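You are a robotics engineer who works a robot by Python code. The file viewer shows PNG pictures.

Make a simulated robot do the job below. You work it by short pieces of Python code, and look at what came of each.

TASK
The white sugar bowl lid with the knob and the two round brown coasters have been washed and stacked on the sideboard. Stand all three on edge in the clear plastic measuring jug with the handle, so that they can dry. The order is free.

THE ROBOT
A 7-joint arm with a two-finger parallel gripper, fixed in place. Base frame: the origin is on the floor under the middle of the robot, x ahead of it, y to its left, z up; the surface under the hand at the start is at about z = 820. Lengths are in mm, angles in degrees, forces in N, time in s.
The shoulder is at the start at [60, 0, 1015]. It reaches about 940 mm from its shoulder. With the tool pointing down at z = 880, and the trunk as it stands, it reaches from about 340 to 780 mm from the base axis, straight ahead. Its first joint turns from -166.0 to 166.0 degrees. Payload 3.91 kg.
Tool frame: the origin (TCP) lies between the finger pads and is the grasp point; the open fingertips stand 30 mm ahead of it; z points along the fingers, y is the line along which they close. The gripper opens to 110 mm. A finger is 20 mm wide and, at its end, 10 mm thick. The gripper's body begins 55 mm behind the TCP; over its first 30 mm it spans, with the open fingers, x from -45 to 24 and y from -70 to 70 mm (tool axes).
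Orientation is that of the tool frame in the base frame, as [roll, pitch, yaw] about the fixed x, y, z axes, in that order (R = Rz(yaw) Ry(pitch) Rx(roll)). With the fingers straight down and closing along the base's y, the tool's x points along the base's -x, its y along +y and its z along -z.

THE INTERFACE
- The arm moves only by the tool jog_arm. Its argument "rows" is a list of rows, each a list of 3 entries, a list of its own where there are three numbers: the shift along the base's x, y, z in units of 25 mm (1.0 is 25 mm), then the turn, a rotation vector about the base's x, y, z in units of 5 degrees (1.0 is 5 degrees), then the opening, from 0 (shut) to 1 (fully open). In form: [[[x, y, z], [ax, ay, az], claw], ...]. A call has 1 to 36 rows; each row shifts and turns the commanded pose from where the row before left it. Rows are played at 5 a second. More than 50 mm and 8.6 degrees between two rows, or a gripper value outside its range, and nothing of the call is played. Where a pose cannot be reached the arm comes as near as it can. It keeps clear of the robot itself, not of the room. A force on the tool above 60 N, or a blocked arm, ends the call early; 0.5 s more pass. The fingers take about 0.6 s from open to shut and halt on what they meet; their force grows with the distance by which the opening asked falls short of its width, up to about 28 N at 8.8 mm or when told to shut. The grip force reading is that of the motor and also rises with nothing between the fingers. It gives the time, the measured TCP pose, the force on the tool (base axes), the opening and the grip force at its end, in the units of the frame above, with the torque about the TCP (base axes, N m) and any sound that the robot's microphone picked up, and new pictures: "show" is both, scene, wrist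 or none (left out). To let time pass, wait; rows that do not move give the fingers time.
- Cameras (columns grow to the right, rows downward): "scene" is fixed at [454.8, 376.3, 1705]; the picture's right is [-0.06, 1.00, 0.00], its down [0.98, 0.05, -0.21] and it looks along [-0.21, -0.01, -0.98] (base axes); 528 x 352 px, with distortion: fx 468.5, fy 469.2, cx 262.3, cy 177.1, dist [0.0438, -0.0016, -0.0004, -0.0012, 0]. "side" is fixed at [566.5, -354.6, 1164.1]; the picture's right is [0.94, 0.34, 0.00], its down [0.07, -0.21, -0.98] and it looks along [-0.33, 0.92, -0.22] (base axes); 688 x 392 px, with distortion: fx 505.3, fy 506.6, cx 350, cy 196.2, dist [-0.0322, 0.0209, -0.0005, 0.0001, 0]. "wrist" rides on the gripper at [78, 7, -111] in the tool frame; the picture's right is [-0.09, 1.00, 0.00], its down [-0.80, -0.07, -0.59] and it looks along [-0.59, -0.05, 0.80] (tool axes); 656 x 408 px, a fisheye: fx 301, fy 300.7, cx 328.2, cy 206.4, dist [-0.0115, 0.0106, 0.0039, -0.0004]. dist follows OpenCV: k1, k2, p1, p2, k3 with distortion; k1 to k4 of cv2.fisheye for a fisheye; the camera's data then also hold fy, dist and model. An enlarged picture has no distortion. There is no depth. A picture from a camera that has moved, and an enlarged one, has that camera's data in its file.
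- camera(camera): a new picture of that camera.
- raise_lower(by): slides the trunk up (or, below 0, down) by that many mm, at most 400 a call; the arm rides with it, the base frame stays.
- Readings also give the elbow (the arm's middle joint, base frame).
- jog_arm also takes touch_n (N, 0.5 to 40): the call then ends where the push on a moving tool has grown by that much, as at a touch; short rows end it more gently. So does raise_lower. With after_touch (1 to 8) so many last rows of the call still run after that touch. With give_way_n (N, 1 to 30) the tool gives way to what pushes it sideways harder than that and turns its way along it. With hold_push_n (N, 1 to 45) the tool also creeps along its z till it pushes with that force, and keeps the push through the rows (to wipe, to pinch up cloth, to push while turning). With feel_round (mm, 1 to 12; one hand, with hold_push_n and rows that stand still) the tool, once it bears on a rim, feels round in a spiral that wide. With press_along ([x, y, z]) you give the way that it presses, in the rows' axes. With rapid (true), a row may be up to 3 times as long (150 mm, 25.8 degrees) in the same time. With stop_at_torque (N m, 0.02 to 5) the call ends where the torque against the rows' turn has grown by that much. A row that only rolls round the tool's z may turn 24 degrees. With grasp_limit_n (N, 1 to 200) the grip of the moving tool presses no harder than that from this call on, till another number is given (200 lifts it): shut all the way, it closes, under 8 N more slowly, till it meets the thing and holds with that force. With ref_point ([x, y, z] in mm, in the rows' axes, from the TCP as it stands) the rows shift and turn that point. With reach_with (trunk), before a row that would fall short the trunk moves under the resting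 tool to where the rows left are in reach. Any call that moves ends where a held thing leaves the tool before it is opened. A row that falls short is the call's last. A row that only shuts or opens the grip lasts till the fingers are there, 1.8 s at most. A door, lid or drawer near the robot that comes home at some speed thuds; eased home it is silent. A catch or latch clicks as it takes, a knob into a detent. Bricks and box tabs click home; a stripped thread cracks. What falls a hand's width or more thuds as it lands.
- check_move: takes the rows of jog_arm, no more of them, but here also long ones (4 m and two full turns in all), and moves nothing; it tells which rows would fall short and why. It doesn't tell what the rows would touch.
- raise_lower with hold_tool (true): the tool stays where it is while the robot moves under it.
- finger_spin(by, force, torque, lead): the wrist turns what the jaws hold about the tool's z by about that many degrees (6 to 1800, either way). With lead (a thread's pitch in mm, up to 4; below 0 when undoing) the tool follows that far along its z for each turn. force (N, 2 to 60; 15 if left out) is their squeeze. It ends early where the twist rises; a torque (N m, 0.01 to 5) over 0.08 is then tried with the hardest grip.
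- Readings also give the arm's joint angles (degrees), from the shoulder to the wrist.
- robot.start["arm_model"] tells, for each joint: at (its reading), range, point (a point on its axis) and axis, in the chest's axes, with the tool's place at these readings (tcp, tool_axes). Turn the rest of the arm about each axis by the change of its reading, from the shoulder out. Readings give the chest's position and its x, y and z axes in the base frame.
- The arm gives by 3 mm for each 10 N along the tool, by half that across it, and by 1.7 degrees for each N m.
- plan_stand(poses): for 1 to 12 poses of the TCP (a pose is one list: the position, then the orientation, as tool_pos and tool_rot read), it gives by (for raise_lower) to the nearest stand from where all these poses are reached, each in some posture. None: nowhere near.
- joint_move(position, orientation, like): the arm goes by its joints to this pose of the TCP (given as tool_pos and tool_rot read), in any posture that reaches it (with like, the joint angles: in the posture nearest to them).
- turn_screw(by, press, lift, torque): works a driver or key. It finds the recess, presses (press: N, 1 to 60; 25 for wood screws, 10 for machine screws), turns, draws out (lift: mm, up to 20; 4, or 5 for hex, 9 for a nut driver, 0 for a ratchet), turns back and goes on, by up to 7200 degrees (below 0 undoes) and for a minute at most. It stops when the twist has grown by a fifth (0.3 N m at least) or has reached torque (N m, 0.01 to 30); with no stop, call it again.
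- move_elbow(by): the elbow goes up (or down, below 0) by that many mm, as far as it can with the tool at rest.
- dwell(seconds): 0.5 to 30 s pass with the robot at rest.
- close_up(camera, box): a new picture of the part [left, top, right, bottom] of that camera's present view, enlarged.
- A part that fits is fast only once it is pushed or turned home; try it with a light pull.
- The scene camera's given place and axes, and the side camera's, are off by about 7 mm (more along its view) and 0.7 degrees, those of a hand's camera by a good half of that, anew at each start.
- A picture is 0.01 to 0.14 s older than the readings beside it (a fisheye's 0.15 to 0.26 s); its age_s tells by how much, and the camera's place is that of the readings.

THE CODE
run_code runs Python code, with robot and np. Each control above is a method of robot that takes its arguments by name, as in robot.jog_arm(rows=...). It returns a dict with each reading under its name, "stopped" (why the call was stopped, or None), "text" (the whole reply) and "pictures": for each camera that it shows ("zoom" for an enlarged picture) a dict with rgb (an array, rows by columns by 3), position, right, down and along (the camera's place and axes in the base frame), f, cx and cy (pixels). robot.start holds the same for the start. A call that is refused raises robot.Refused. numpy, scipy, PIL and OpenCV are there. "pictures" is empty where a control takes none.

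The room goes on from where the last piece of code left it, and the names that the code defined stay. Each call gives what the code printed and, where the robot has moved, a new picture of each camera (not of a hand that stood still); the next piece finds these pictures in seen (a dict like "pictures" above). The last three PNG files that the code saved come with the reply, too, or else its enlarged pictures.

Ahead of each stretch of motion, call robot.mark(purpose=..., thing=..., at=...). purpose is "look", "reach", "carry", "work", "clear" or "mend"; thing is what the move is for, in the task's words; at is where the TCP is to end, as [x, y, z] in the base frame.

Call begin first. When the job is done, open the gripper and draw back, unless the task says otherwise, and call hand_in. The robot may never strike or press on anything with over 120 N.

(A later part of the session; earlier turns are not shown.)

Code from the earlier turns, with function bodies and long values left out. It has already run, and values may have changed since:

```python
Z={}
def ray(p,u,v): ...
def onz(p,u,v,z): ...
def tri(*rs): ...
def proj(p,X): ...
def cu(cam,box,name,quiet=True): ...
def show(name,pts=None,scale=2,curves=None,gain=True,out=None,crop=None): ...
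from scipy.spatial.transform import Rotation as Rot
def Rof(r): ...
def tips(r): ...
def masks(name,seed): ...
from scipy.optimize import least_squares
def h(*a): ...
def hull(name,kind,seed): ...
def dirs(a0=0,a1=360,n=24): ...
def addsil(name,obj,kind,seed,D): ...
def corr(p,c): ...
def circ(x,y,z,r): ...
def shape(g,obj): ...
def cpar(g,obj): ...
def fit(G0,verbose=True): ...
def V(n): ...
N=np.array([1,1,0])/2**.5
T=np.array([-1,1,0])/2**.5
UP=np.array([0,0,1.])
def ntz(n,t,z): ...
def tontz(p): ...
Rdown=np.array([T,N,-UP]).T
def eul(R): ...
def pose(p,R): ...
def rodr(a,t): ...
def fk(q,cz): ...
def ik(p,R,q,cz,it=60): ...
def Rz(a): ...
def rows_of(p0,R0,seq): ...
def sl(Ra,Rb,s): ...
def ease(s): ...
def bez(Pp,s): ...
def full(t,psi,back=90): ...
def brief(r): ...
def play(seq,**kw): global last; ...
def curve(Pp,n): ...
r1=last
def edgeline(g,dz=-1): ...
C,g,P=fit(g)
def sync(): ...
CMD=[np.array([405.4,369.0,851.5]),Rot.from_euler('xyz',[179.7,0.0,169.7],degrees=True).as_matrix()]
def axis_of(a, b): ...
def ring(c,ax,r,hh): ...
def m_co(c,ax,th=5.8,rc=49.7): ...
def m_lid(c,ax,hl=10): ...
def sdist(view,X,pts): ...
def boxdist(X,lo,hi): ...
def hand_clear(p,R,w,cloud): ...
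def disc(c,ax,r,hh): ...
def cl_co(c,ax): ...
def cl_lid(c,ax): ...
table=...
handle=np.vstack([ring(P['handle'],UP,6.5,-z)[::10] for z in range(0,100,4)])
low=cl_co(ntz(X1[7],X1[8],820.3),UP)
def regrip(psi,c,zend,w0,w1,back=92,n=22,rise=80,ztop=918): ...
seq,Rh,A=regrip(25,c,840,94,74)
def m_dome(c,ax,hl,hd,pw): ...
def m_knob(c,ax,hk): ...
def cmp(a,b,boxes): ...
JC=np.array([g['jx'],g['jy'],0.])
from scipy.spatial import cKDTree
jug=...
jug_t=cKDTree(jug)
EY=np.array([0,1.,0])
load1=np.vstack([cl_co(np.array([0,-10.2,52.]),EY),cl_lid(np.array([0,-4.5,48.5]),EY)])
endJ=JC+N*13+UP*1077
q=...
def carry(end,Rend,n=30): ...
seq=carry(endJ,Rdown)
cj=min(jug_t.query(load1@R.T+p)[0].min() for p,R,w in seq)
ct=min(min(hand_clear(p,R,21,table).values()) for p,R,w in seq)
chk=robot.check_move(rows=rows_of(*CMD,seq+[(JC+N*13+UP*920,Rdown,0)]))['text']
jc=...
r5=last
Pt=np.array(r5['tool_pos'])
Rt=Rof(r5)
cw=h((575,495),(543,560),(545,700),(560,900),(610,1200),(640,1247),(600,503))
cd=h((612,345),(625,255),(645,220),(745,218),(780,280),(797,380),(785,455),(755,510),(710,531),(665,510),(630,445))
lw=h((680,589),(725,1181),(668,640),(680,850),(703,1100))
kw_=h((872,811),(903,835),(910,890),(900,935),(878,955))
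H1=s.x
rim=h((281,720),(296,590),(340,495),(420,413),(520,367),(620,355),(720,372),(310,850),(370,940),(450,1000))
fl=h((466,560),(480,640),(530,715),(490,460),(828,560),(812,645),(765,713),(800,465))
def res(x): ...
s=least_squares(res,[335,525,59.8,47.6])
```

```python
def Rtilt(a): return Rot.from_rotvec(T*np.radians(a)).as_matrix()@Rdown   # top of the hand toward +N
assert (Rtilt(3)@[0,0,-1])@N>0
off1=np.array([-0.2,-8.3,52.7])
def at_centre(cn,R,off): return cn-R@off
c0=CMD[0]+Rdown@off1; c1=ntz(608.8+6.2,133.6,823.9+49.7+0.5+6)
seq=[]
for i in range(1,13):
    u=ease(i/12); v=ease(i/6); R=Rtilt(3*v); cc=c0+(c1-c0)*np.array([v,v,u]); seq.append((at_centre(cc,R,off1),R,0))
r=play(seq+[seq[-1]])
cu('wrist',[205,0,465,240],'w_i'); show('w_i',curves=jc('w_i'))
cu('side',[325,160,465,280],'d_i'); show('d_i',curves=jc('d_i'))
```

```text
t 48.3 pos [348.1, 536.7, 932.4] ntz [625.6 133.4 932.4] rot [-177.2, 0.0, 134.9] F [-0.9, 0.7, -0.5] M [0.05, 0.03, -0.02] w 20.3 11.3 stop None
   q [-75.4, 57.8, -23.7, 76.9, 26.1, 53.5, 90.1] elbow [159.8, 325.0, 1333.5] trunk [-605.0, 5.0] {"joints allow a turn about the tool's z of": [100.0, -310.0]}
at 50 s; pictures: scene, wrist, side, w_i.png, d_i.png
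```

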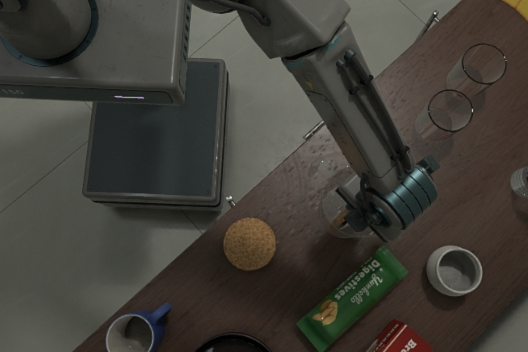

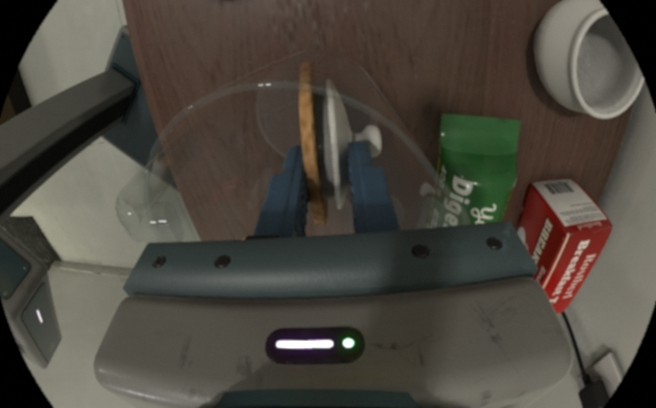

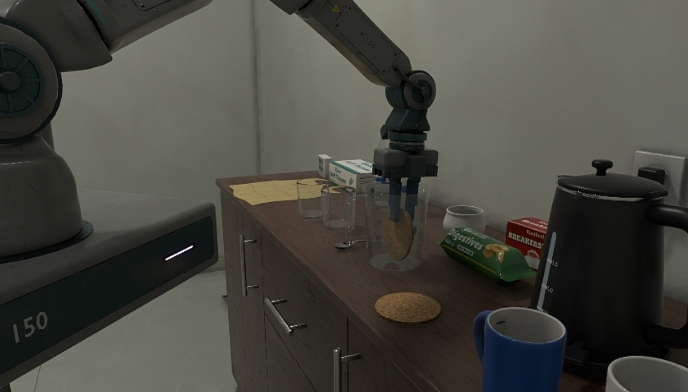

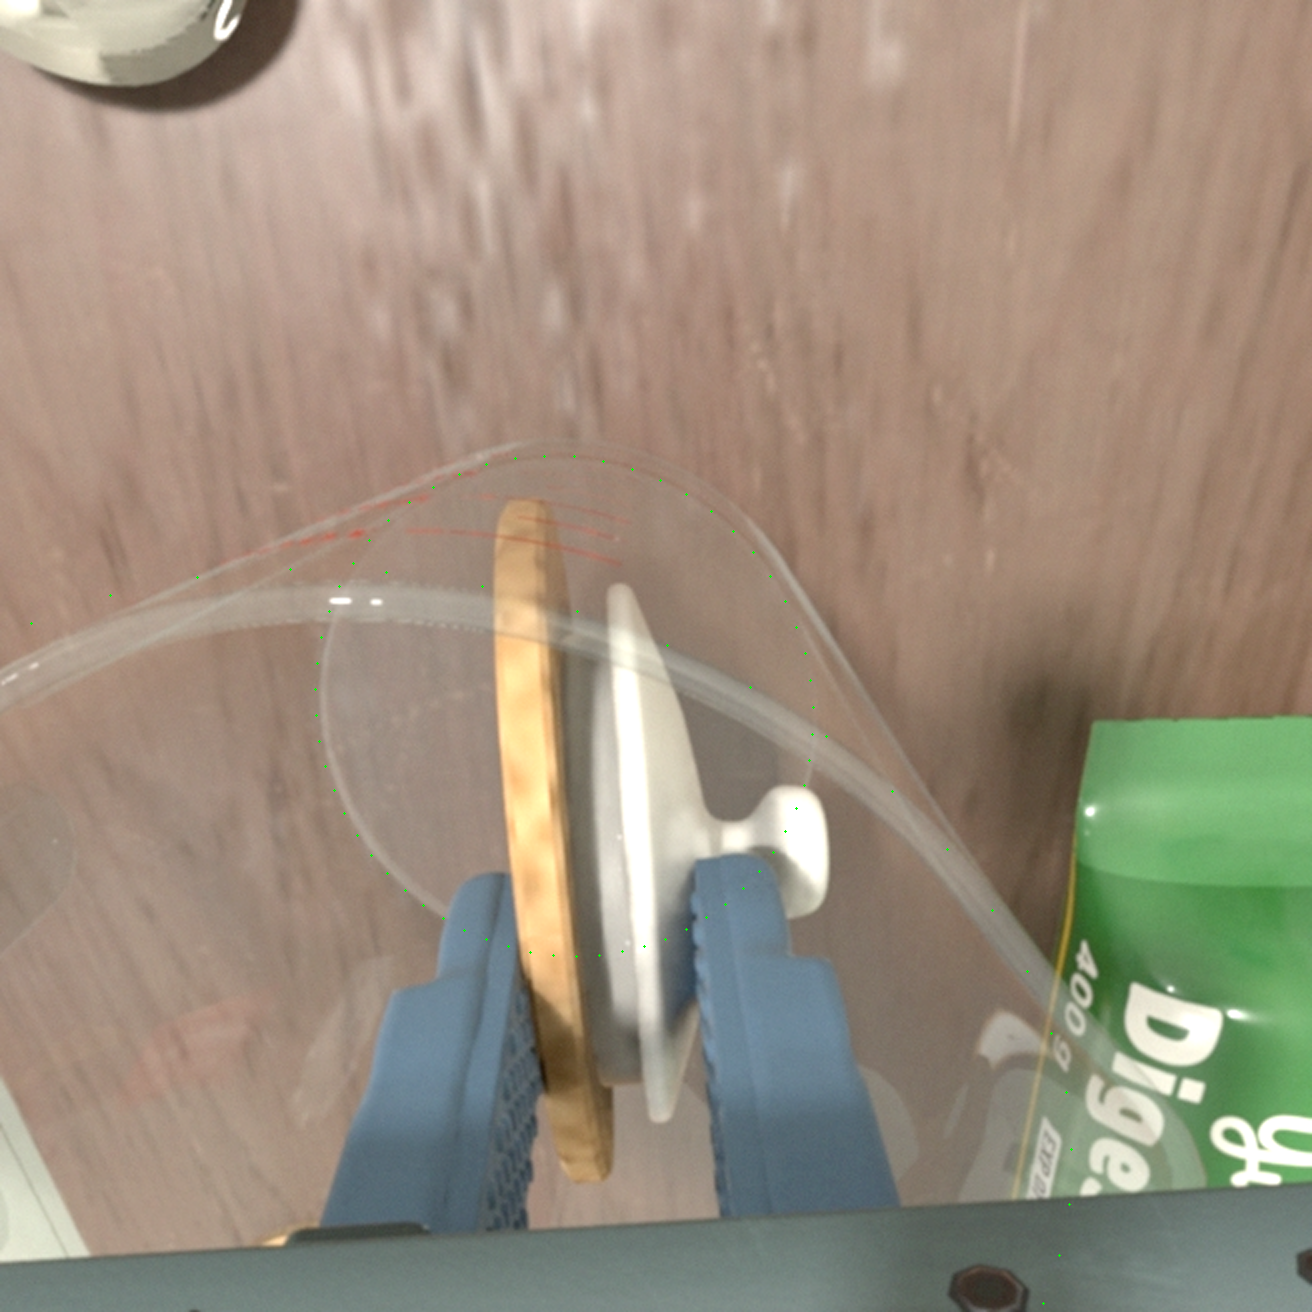

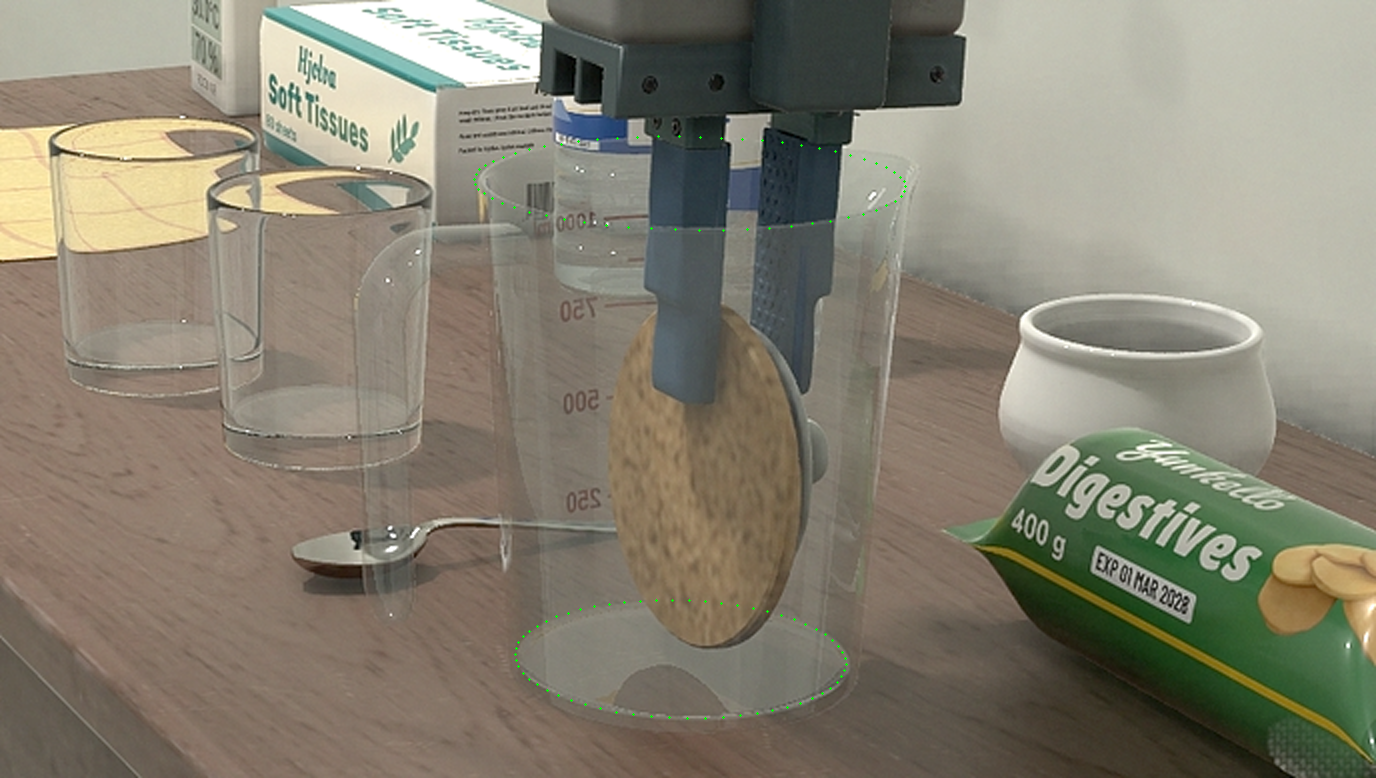

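```python
a0=CMD[0].copy(); R3=Rtilt(3)
r=play([(a0-UP*d+T*0.4,R3,0) for d in (2,3.8,5,5.8,6.2)],touch_n=3)
if r['tool_pos'][2]<928.5:
    robot.mark(purpose='clear',thing='lid and upper coaster',at=[float(a) for a in CMD[0]+UP*90])
    a0=CMD[0].copy()
    play([(a0+N*1,R3,25),(a0+N*2.5,R3,28.5),(a0+N*3+UP*1,R3,28.5)],grasp_limit_n=200)
cu('wrist',[205,0,465,240],'w_j'); show('w_j',curves=jc('w_j'))
cu('side',[325,160,465,280],'d_j'); show('d_j',curves=jc('d_j'))
```

```text
t 53.7 pos [347.7, 536.9, 927.5] ntz [625.5 133.8 927.5] rot [-177.1, 0.2, 135.1] F [-0.5, -0.8, -0.8] M [0.01, 0.01, 0.02] w 20.3 11.8 stop stopped in row 5: the force on the tool changed by as much as was asked; the commanded pose now lies on the row's line, as far along as the tool got
   q [-75.4, 58.2, -23.6, 76.9, 26.1, 53.1, 90.1] elbow [161.7, 324.2, 1331.7] trunk [-605.0, 5.0] {"joints allow a turn about the tool's z of": [100.0, -310.0], 'stopped in row 5': "the force on the tool changed by as much as was asked; the commanded pose now lies on the row's line, as far along as the tool got"}
time_s: 53.7
tool_pos: [347.7, 536.9, 927.5]
tool_rot: [-177.1, 0.2, 135.1]
wrist_force: [-0.5, -0.8, -0.8]
moment: [0.01, 0.01, 0.02]
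grip_width: 20.3
finger_force: 11.8
joint angles: [-75.4, 58.2, -23.6, 76.9, 26.1, 53.1, 90.1]
elbow: [161.7, 324.2, 1331.7]
joints allow a turn about the tool's z of: [100.0, -310.0]
trunk travel left (down, up): [-605.0, 5.0]
chest position: [0.3, -0.1, 1158.9]
chest axes: [[1.0, 0.0, -0.0001], [0.0, 1.0, -0.0003], [0.0001, 0.0003, 1.0]]
stopped in row 5: the force on the tool changed by as much as was asked; the commanded pose now lies on the row's line, as far along as the tool got
t 54.7 pos [349.5, 539.7, 928.5] ntz [628.8 134.5 928.5] rot [-176.6, -0.2, 135.0] F [0.0, -0.2, 0.2] M [-0.07, -0.01, 0.01] w 28.5 0.0 stop None
   q [-74.9, 58.8, -23.4, 75.4, 26.2, 54.3, 90.2] elbow [163.6, 329.7, 1327.5] trunk [-605.0, 5.0] {"joints allow a turn about the tool's z of": [100.0, -310.0]}
at 55 s; pictures: scene, wrist, side, w_j.png, d_j.png
```

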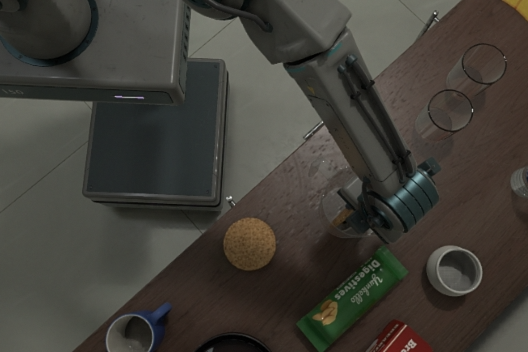

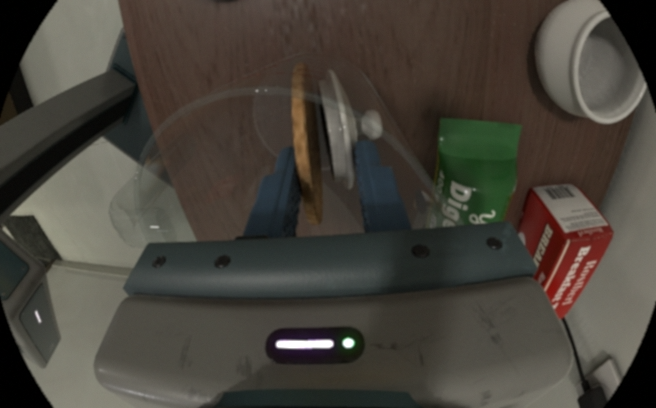

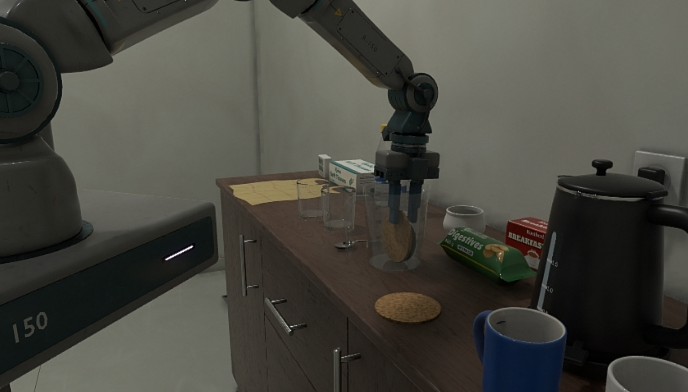

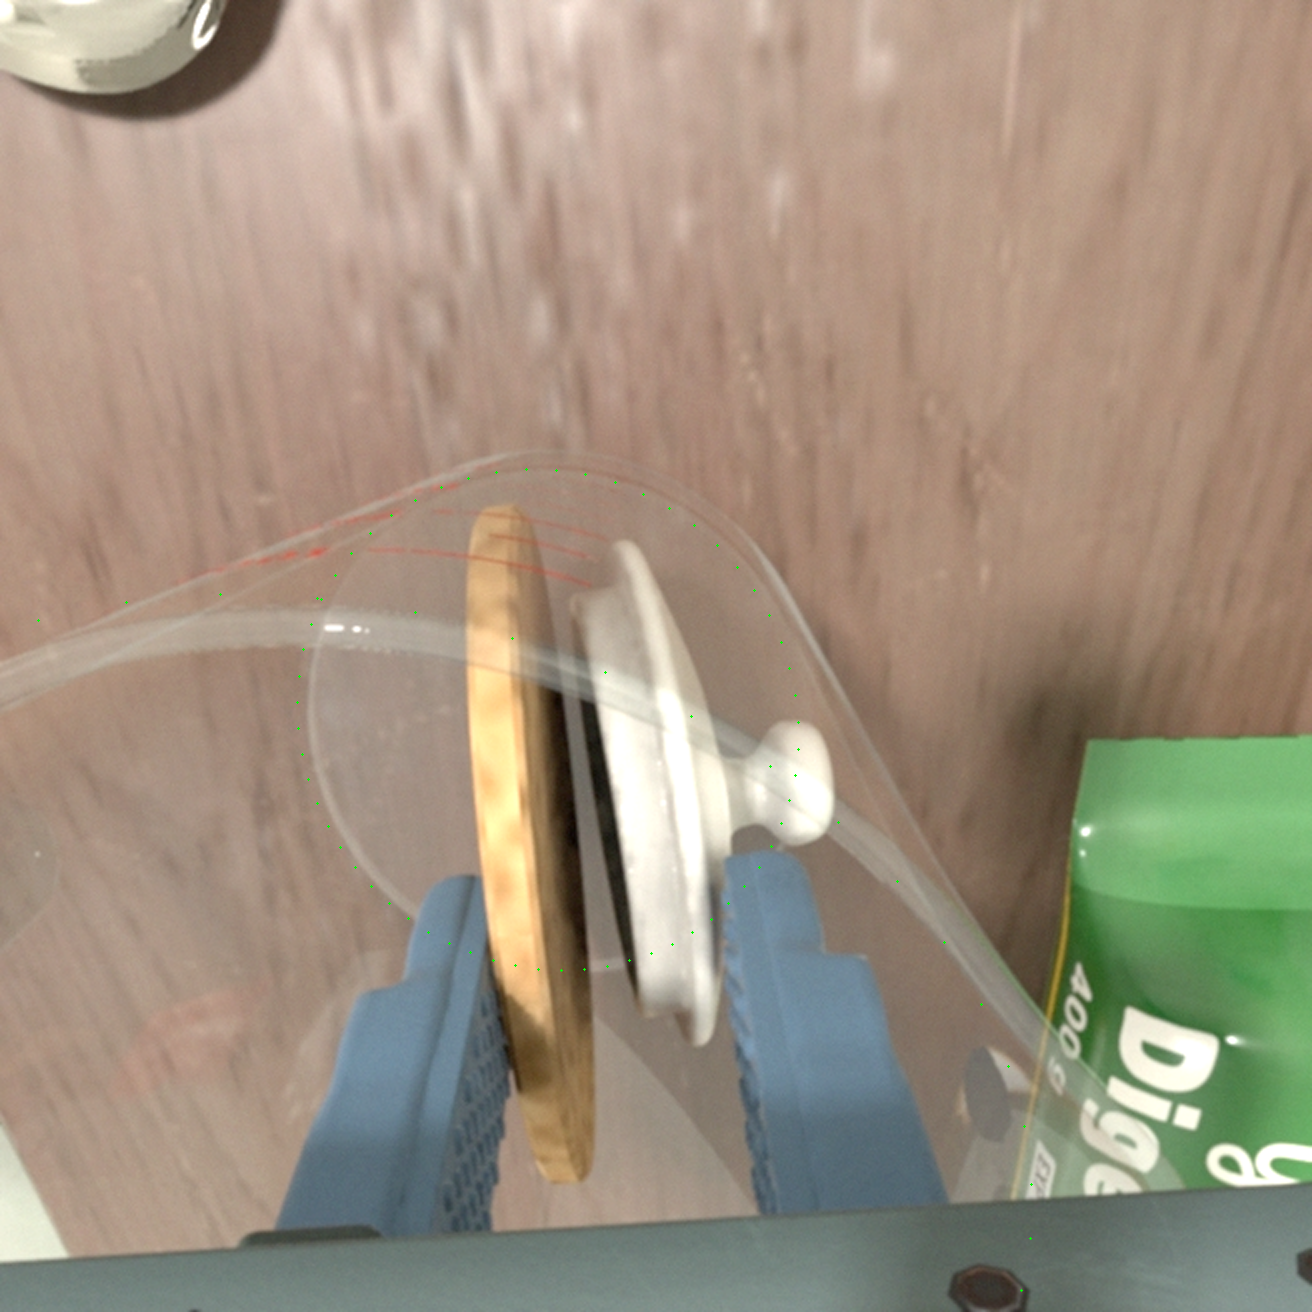

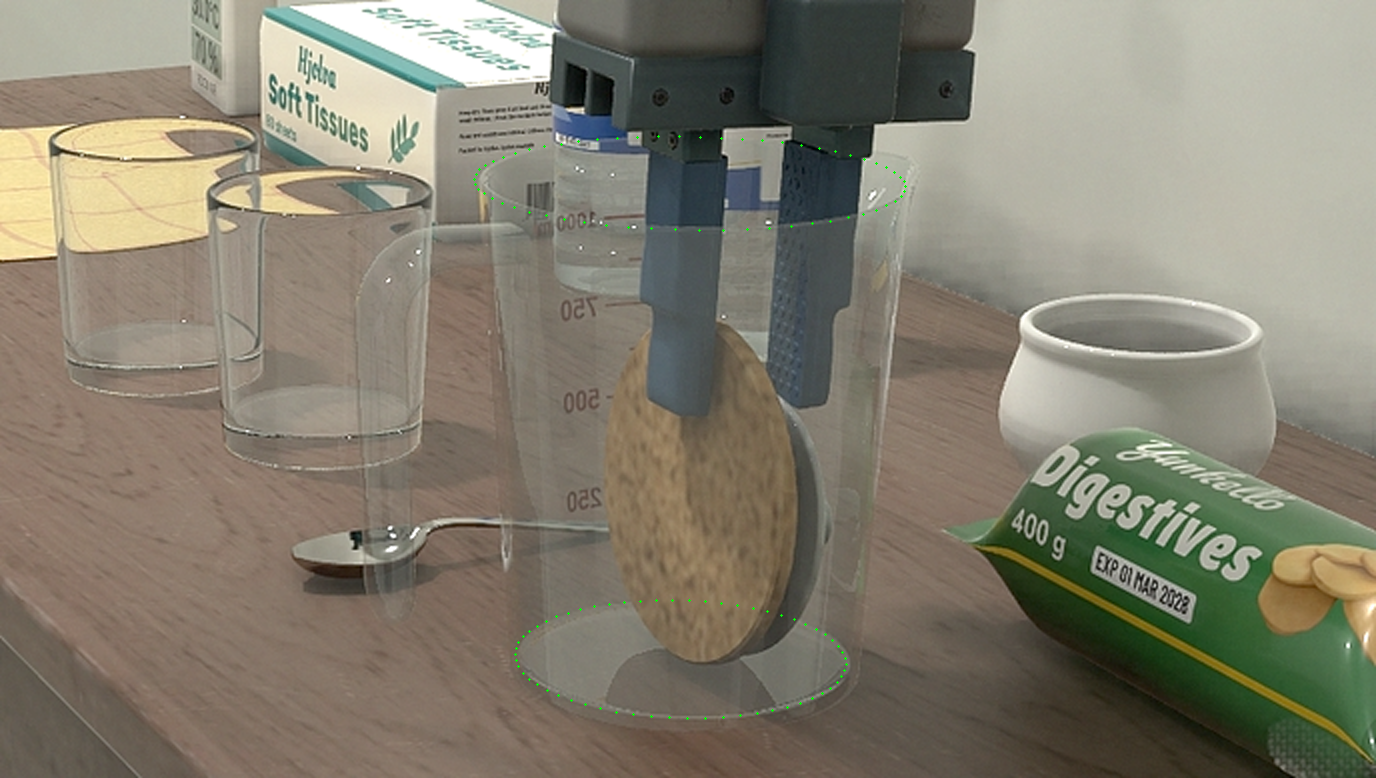

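```python
cu('scene',[215,210,290,280],'s_low'); cu('side',[365,280,455,335],'d_low')
Hs=hull('s_low','c',(255,170)); Hd=hull('d_low','c',(320,180))
D1=dirs(150,400,16); D2=dirs(170,370,12)
def res(x):
    M=m_co(ntz(x[0],x[1],820.3),UP,5.7)
    return np.r_[(proj(V('s_low'),M)@D1.T).max(0)-(Hs@D1.T).max(0)-.4,(proj(V('d_low'),M)@D2.T).max(0)-(Hd@D2.T).max(0)-.4]
s=least_squares(res,[530.8,-43],loss='soft_l1'); print(s.x,res(s.x))
c2=ntz(s.x[0],s.x[1],0); assert np.linalg.norm(s.x-[530.8,-43])<2.5
Rd=Rz(25)@Rdown
a0=CMD[0].copy()
seq1=[(a0+UP*3,R3,28.5),(a0+UP*7,R3,28.5),(a0+UP*10,R3,24),(a0+UP*13,R3,20),(a0+UP*17+N*.5,R3,17),(a0+UP*24+N*.5,R3,17),(a0+UP*36+N*.5,R3,17),(a0+UP*52,R3,17),(a0+UP*70-N*2,R3,17)]
b0=seq1[-1][0]; pre=c2+UP*880
seq2=[(p,sl(R3,Rd,ease(u/.85)),17+93*ease((u-.15)/.55)) for p,u in curve([b0,b0+UP*45,c2+UP*1060,pre],12)]
print([min(hand_clear(p,R,w,jug).values()) for p,R,w in seq1+seq2]); print(robot.check_move(rows=rows_of(*CMD,seq1+seq2))['text'])
if min(min(hand_clear(p,R,w,jug).values()) for p,R,w in seq2)>12:
    play(seq1)
    robot.mark(purpose='reach',thing='second coaster',at=[float(a) for a in c2+UP*851.6])
    play(seq2+[seq2[-1]])
    cu('side',[325,160,465,280],'d_k'); show('d_k',curves=jc('d_k'))
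    cu('scene',[310,160,410,245],'s_k'); show('s_k',curves=jc('s_k'))
    cu('wrist',[205,10,455,250],'w_k'); show('w_k',scale=1,curves=[proj(V('w_k'),m_co(c2+UP*820.3,UP))[::6]])
```

```text
[532.2 -42.5] [-10.5  -3.4  -2.6  -1.9  -1.2  -0.8  -0.9  -1.1  -1.3  -0.7  -0.3  -0.2
  -0.5  -0.5  -1.2  -3.    0.3  -0.2   0.1   1.2  -1.2  -2.   -0.6  -0.7
   0.5  -0.4  -0.5  -0.7]
[5.2, 5.4, 7.6, 9.5, 10.7, 11.2, 11.9, 16.2, 23.2, 24.7, 30.9, 32.7, 32.0, 30.2, 39.0, 53.3, 64.0, 61.5, 63.2, 61.6, 60.0]
every row is in reach
t 56.9 pos [349.6, 538.1, 997.4] ntz [627.7 133.3 997.4] rot [-176.6, -0.2, 135.0] F [-0.4, -0.4, -0.3] M [-0.01, 0.04, -0.02] w 17.6 0.0 stop None
   q [-75.8, 52.3, -24.9, 75.7, 23.8, 60.2, 91.5] elbow [154.6, 307.7, 1363.2] trunk [-605.0, 5.0] {"joints allow a turn about the tool's z of": [100.0, -310.0]}
t 59.6 pos [406.6, 348.8, 878.6] ntz [534.1 -40.9 878.6] rot [-179.9, -0.3, 159.7] F [-0.5, -0.2, -0.3] M [-0.03, -0.03, -0.01] w 109.8 0.1 stop None
   q [-56.0, 49.0, -14.1, 106.8, 24.1, 27.3, 45.2] elbow [242.6, 253.0, 1380.9] trunk [-605.0, 5.0] {"joints allow a turn about the tool's z of": [160.0, -290.0]}
at 60 s; pictures: scene, wrist, side, d_k.png, s_k.png, w_k.png
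```

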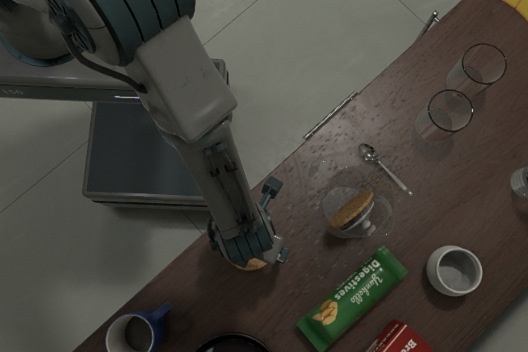

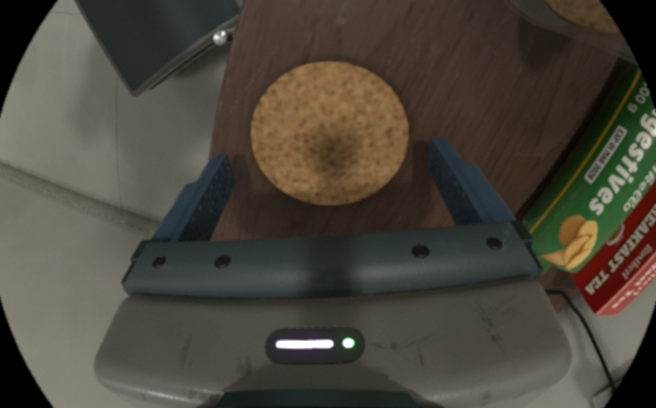

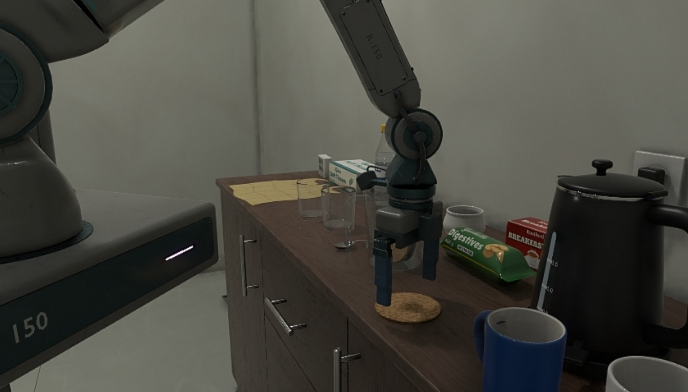

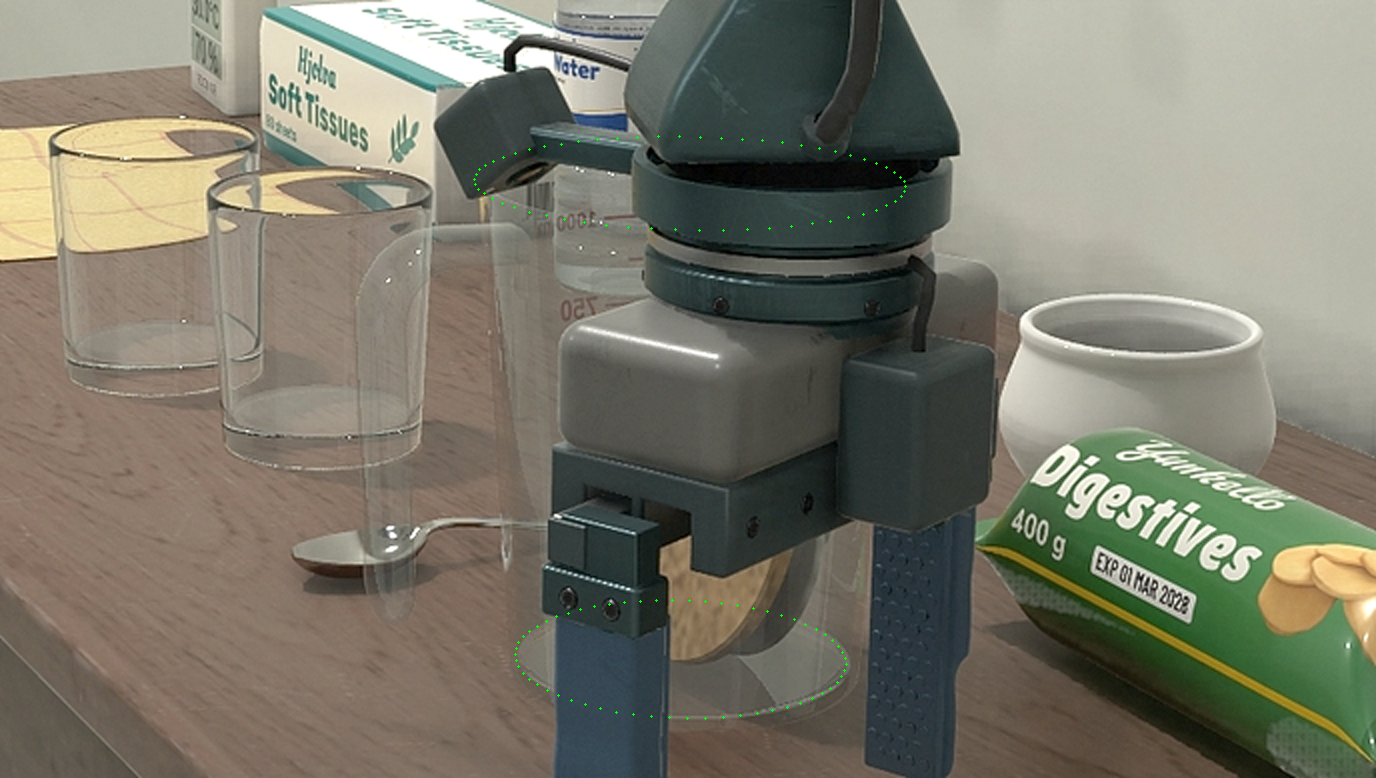

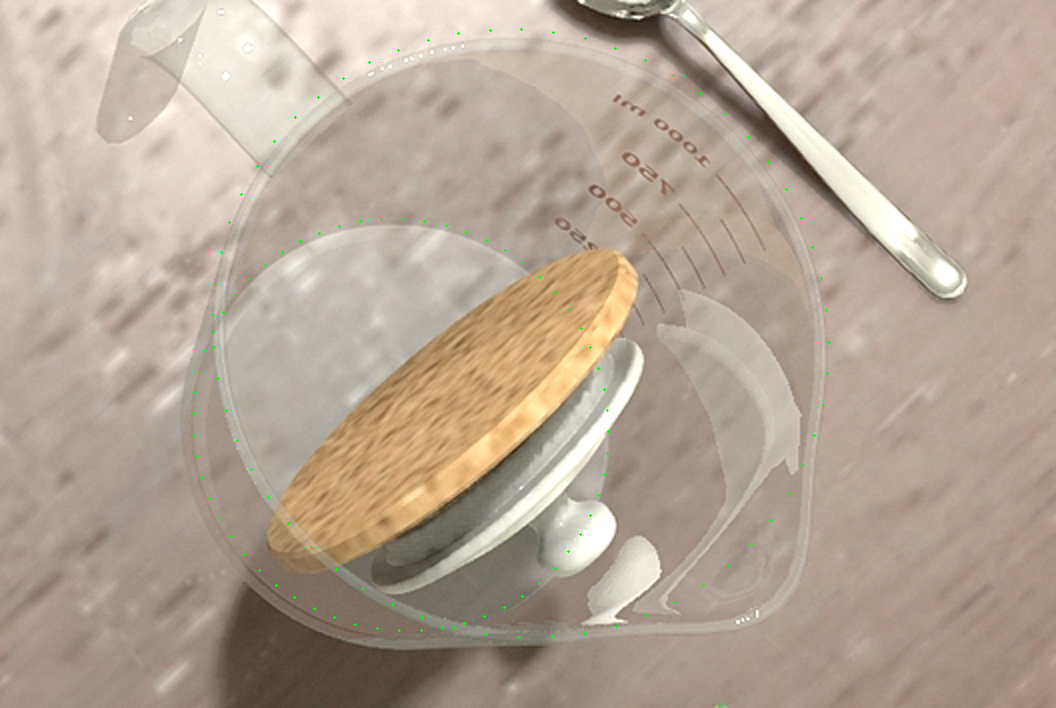

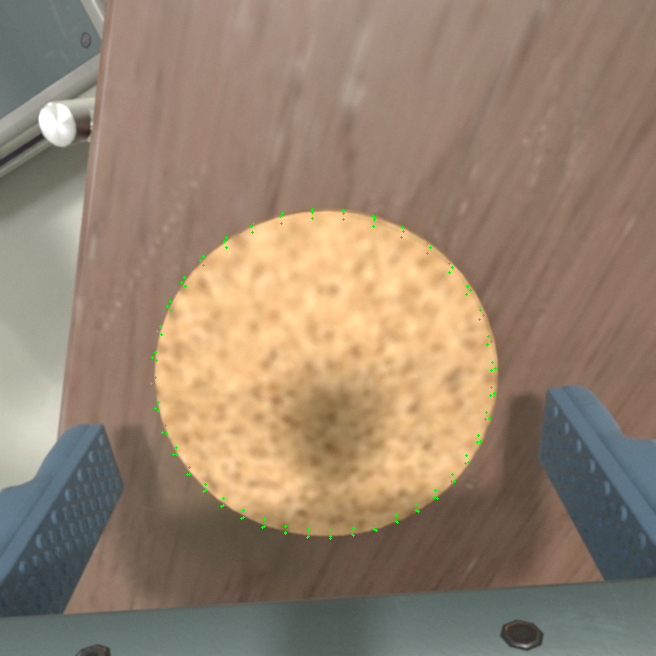

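```python
def est(name):
    pc=Z[name]['position']-CMD[1]@np.array([78.7,7,-111.1]); pr=np.array(last['tool_pos'])
    print('cmd',tontz(CMD[0]),'read',tontz(pr),'cam',tontz(pc)); return (pc+pr)/2
CMD[0]=0.3*CMD[0]+0.7*est('w_k')
c2=ntz(532.8,-42.3,0); zz=851.9
seq=[(p,Rd,110) for p,u in curve([CMD[0],c2+UP*870,c2+UP*zz],5)]
r=play(seq)
if abs(r['wrist_force'][2])<2.5:
    e=c2-A*63.2+UP*zz
    robot.mark(purpose='work',thing='second coaster',at=[float(a) for a in e])
    seq=[(p,Rd,103) for p,u in curve([CMD[0],e],10)]
    play(seq+[seq[-1]])
cu('wrist',[205,10,455,250],'w_l'); show('w_l',scale=2,curves=[proj(V('w_l'),m_co(c2-A*61.4+UP*820.3,UP))[::6],proj(V('w_l'),edgeline(g))])
cu('side',[330,280,450,365],'d_l'); show('d_l',curves=[proj(V('d_l'),m_co(c2-A*61.4+UP*820.3,UP))[::6]])
print(tontz(c2-A*61.4)); est('w_l')
```

```text
cmd [532.2 -42.5 880. ] read [534.1 -40.9 878.6] cam [533.3 -41.3 881.8]
t 61.0 pos [406.0, 345.9, 851.6] ntz [531.7 -42.5 851.6] rot [-179.9, -0.2, 159.7] F [0.0, 0.9, 0.0] M [-0.01, 0.0, 0.0] w 109.8 0.1 stop None
   q [-54.6, 52.4, -12.5, 106.0, 24.9, 24.5, 44.2] elbow [255.6, 262.2, 1360.9] trunk [-605.0, 5.0] {"joints allow a turn about the tool's z of": [160.0, -290.0]}
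t 63.5 pos [385.5, 287.0, 852.1] ntz [475.5 -69.7 852.1] rot [-179.9, -0.2, 159.7] F [0.1, -0.8, -0.1] M [0.04, 0.01, -0.01] w 102.8 0.2 stop None
   q [-48.8, 48.5, -9.0, 117.2, 25.2, 16.3, 38.7] elbow [268.9, 227.5, 1382.5] trunk [-605.0, 5.0] {"joints allow a turn about the tool's z of": [170.0, -290.0]}
[477.2 -68.2   0. ]
cmd [475.5 -69.  851.9] read [475.5 -69.7 852.1] cam [475.2 -71.1 851.7]
at 64 s; pictures: scene, wrist, side, w_l.png, d_l.png
```

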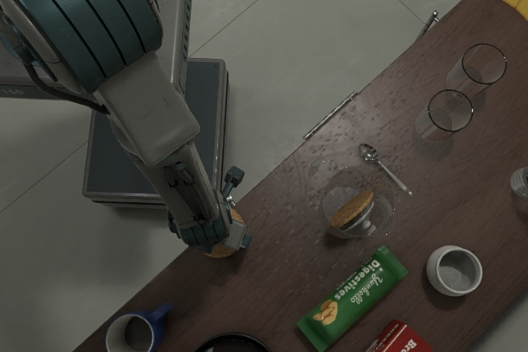

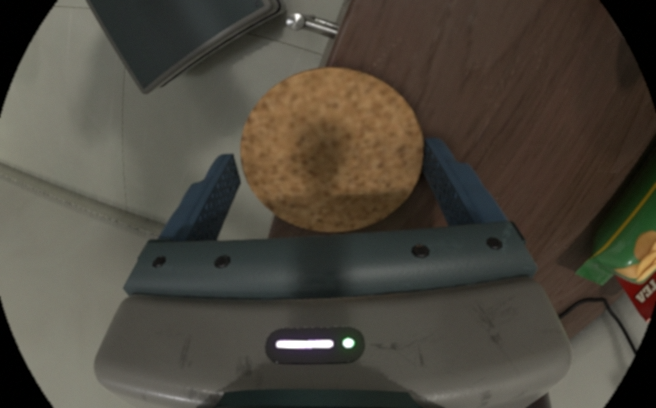

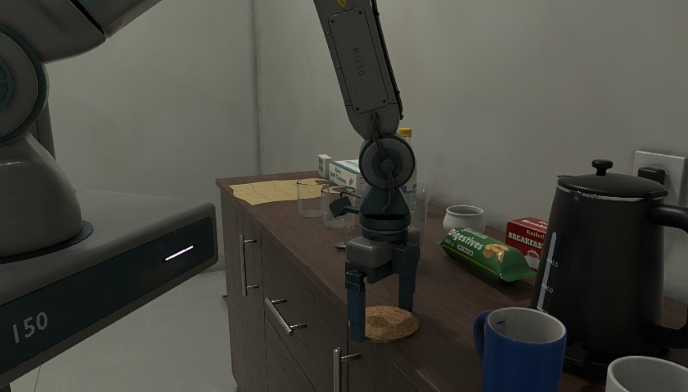

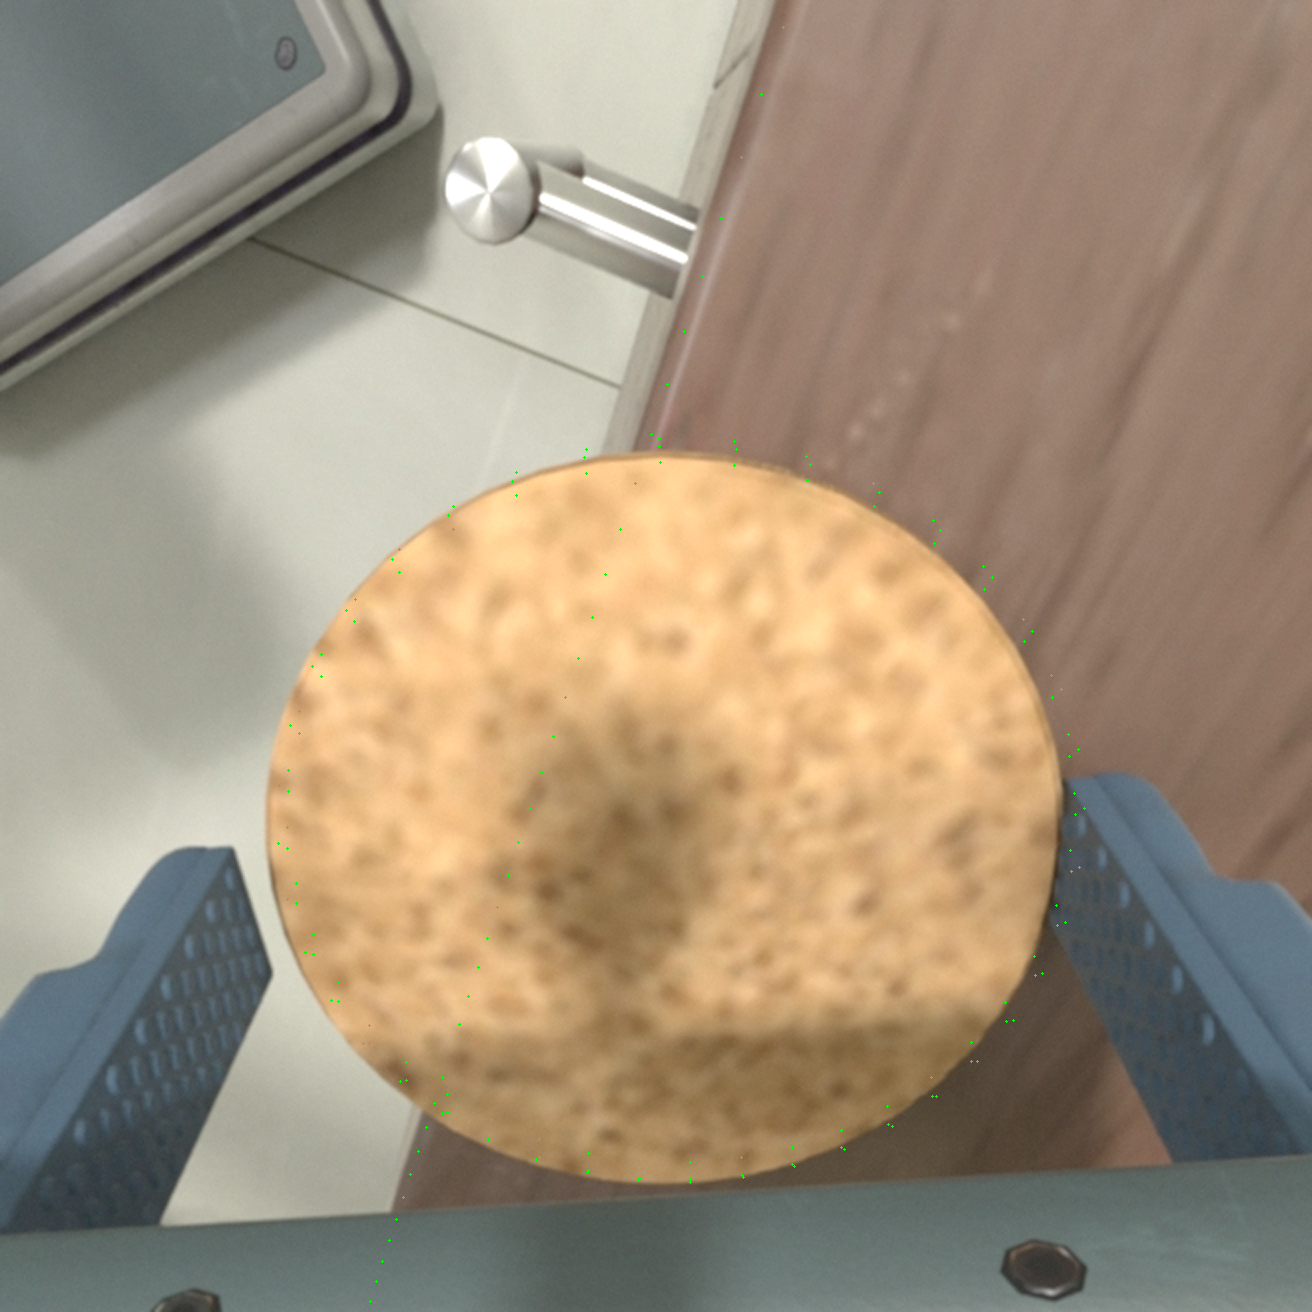

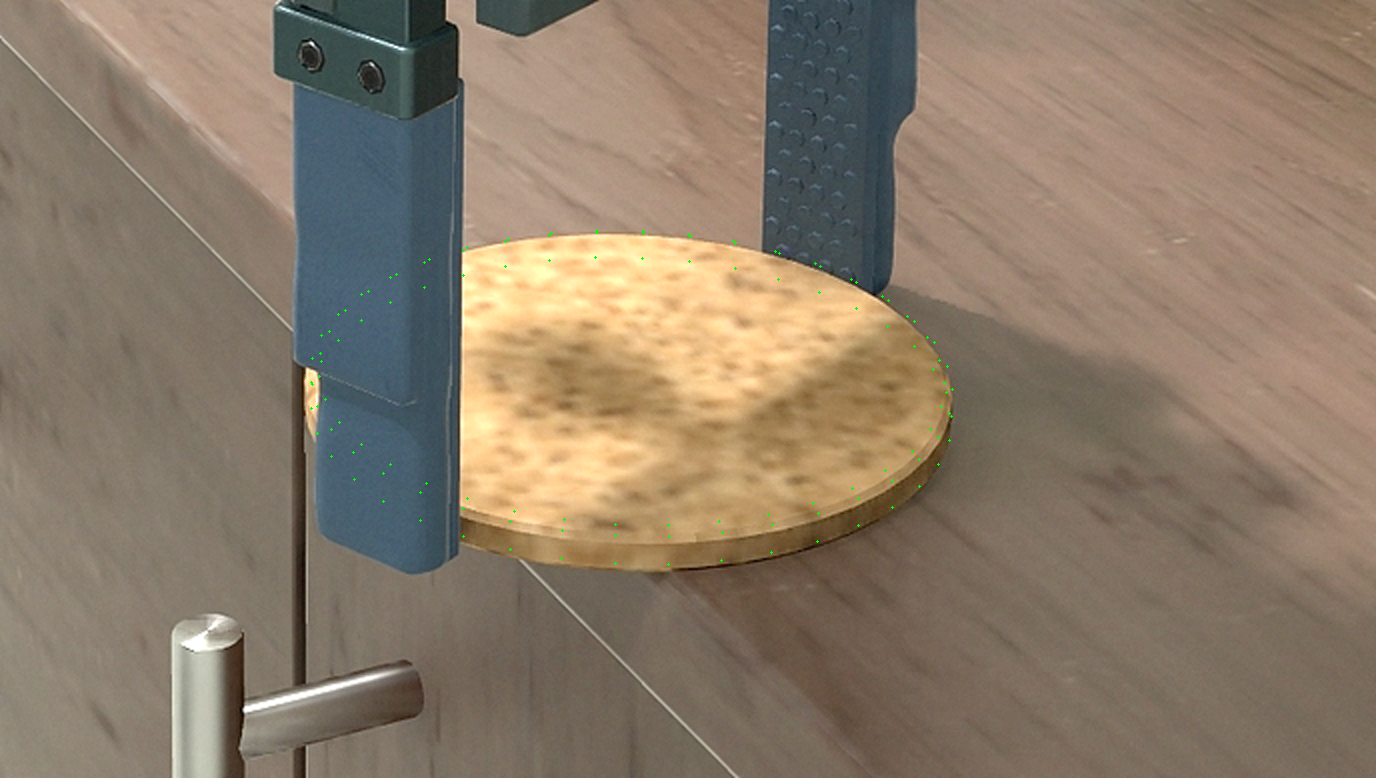

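```python
CMD[0]=ntz(475.2,-69.9,851.9)
c=ntz(475.8,-69.8,0); co2=cl_co(c+UP*820.3,UP); a0=CMD[0].copy(); end=c-A*63+UP*823.3
n=27; seq=[]
Pp=[a0,a0+UP*70,c-A*45-T*30+UP*900,c-A*125-T*20+UP*850,c-A*112+UP*818,c-A*95+UP*823.3,end]
for i in range(1,n+1):
    s=i/n; u=0.5*s+0.5*ease(s)
    seq.append((bez(Pp,u),sl(CMD[1],Rh,ease((s-.04)/.78)),108+(38-108)*ease((s-.25)/.45)))
for (p,R,w),row in zip(seq,rows_of(*CMD,seq)):
    print(tontz(p),round(w),round(np.linalg.norm(row[1])*5,1),hand_clear(p,R,w,co2),min(hand_clear(p,R,w,np.vstack([table,handle])).values()))
chk=robot.check_move(rows=rows_of(*CMD,seq+[(c-A*57+UP*823,Rh,38)]))['text']; print(chk)
mn=min(min(hand_clear(p,R,w,co2).values()) for p,R,w in seq[2:])
if chk=='every row is in reach' and mn>10:
    robot.mark(purpose='reach',thing='second coaster',at=[float(a) for a in c-A*58.3+UP*823.2])
    play(seq+[seq[-1]])
    cu('side',[310,280,450,380],'d_m'); show('d_m',proj(V('d_m'),tips(last)),curves=[proj(V('d_m'),m_co(c+UP*820.3,UP))[::6]])
    cu('wrist',[225,40,435,250],'w_m'); show('w_m',curves=[proj(V('w_m'),edgeline(g)),proj(V('w_m'),m_co(c+UP*820.3,UP))[::6]])
    cu('scene',[160,185,285,275],'s_m'); show('s_m',proj(V('s_m'),tips(last)),curves=[proj(V('s_m'),edgeline(g)),proj(V('s_m'),m_co(c+UP*820.3,UP))[::6]])
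    est('w_m')
```

```text
[474.9 -70.2 860. ] 108 0.0 {'f+': 5.2, 'f-': 6.6, 'body': 89.0, 'cam': 134.3} 9.7
[474.  -71.2 868.1] 108 0.5 {'f+': 12.8, 'f-': 13.2, 'body': 96.7, 'cam': 142.4} 18.3
[472.1 -73.2 875.6] 108 1.6 {'f+': 21.6, 'f-': 19.4, 'body': 102.9, 'cam': 149.6} 27.3
[469.1 -76.2 882. ] 108 2.6 {'f+': 30.6, 'f-': 24.1, 'body': 107.5, 'cam': 155.4} 36.3
[464.7 -80.2 886.8] 108 3.5 {'f+': 38.8, 'f-': 27.3, 'body': 110.2, 'cam': 159.2} 43.0
[459.  -85.1 889.7] 108 4.2 {'f+': 46.1, 'f-': 29.2, 'body': 111.2, 'cam': 161.0} 45.0
[452.  -90.5 890.6] 108 4.9 {'f+': 52.0, 'f-': 30.6, 'body': 110.9, 'cam': 161.1} 46.1
[443.9 -96.3 889.4] 106 5.4 {'f+': 56.2, 'f-': 31.5, 'body': 109.7, 'cam': 159.9} 46.6
[ 435.2 -102.   886.3] 102 5.8 {'f+': 58.3, 'f-': 32.5, 'body': 108.3, 'cam': 158.3} 46.6
[ 426.  -107.3  881.6] 96 6.1 {'f+': 58.3, 'f-': 33.7, 'body': 107.1, 'cam': 156.9} 46.8
[ 417.1 -112.   875.7] 88 6.3 {'f+': 56.1, 'f-': 35.1, 'body': 106.5, 'cam': 156.3} 47.1
[ 408.7 -115.7  868.9] 80 6.4 {'f+': 52.2, 'f-': 35.6, 'body': 106.5, 'cam': 156.5} 47.6
[ 401.2 -118.4  861.7] 71 6.4 {'f+': 46.9, 'f-': 35.7, 'body': 107.1, 'cam': 157.3} 47.7
[ 395.2 -120.   854.5] 63 6.2 {'f+': 40.9, 'f-': 35.3, 'body': 107.9, 'cam': 158.4} 47.3
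[ 390.6 -120.4  847.6] 55 5.9 {'f+': 36.0, 'f-': 34.2, 'body': 108.5, 'cam': 159.4} 46.5
[ 387.7 -119.9  841.4] 48 5.5 {'f+': 32.5, 'f-': 32.4, 'body': 108.5, 'cam': 160.0} 45.2
[ 386.5 -118.6  836.1] 43 5.0 {'f+': 29.7, 'f-': 30.1, 'body': 107.8, 'cam': 159.7} 43.3
[ 386.8 -116.6  831.8] 39 4.4 {'f+': 27.2, 'f-': 27.3, 'body': 106.1, 'cam': 158.5} 40.9
[ 388.4 -114.3  828.5] 38 3.7 {'f+': 25.0, 'f-': 24.4, 'body': 103.4, 'cam': 156.3} 38.0
[ 391.1 -111.8  826.1] 38 2.8 {'f+': 22.6, 'f-': 21.4, 'body': 99.8, 'cam': 153.2} 34.3
[ 394.5 -109.2  824.6] 38 1.8 {'f+': 20.1, 'f-': 18.6, 'body': 95.6, 'cam': 149.4} 30.3
[ 398.5 -106.6  823.7] 38 0.8 {'f+': 17.7, 'f-': 16.7, 'body': 90.9, 'cam': 145.2} 26.1
[ 402.8 -104.2  823.3] 38 0.0 {'f+': 16.3, 'f-': 16.0, 'body': 86.1, 'cam': 140.7} 21.8
[ 407.1 -102.   823.2] 38 0.0 {'f+': 16.2, 'f-': 16.1, 'body': 81.2, 'cam': 136.1} 17.5
[411.3 -99.9 823.2] 38 0.0 {'f+': 16.2, 'f-': 16.1, 'body': 76.5, 'cam': 131.7} 13.3
[415.2 -98.1 823.3] 38 0.0 {'f+': 16.3, 'f-': 16.0, 'body': 72.2, 'cam': 127.6} 9.4
[418.7 -96.4 823.3] 38 0.0 {'f+': 16.3, 'f-': 16.0, 'body': 68.3, 'cam': 124.0} 6.0
every row is in reach
t 69.4 pos [364.1, 226.9, 823.5] ntz [417.9 -97.  823.5] rot [90.1, 0.0, 160.3] F [-1.2, -0.4, -0.1] M [-0.01, 0.0, -0.01] w 38.6 0.1 stop None
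   q [53.9, 109.5, 36.8, 123.8, -98.2, -33.7, 52.4] elbow [282.4, -269.3, 1003.8] trunk [-605.0, 5.0] {"joints allow a turn about the tool's z of": [120.0, -230.0]}
cmd [418.7 -96.4 823.3] read [417.9 -97.  823.5] cam [416.7 -98.1 823.4]
at 69 s; pictures: scene, wrist, side, d_m.png, w_m.png, s_m.png
```

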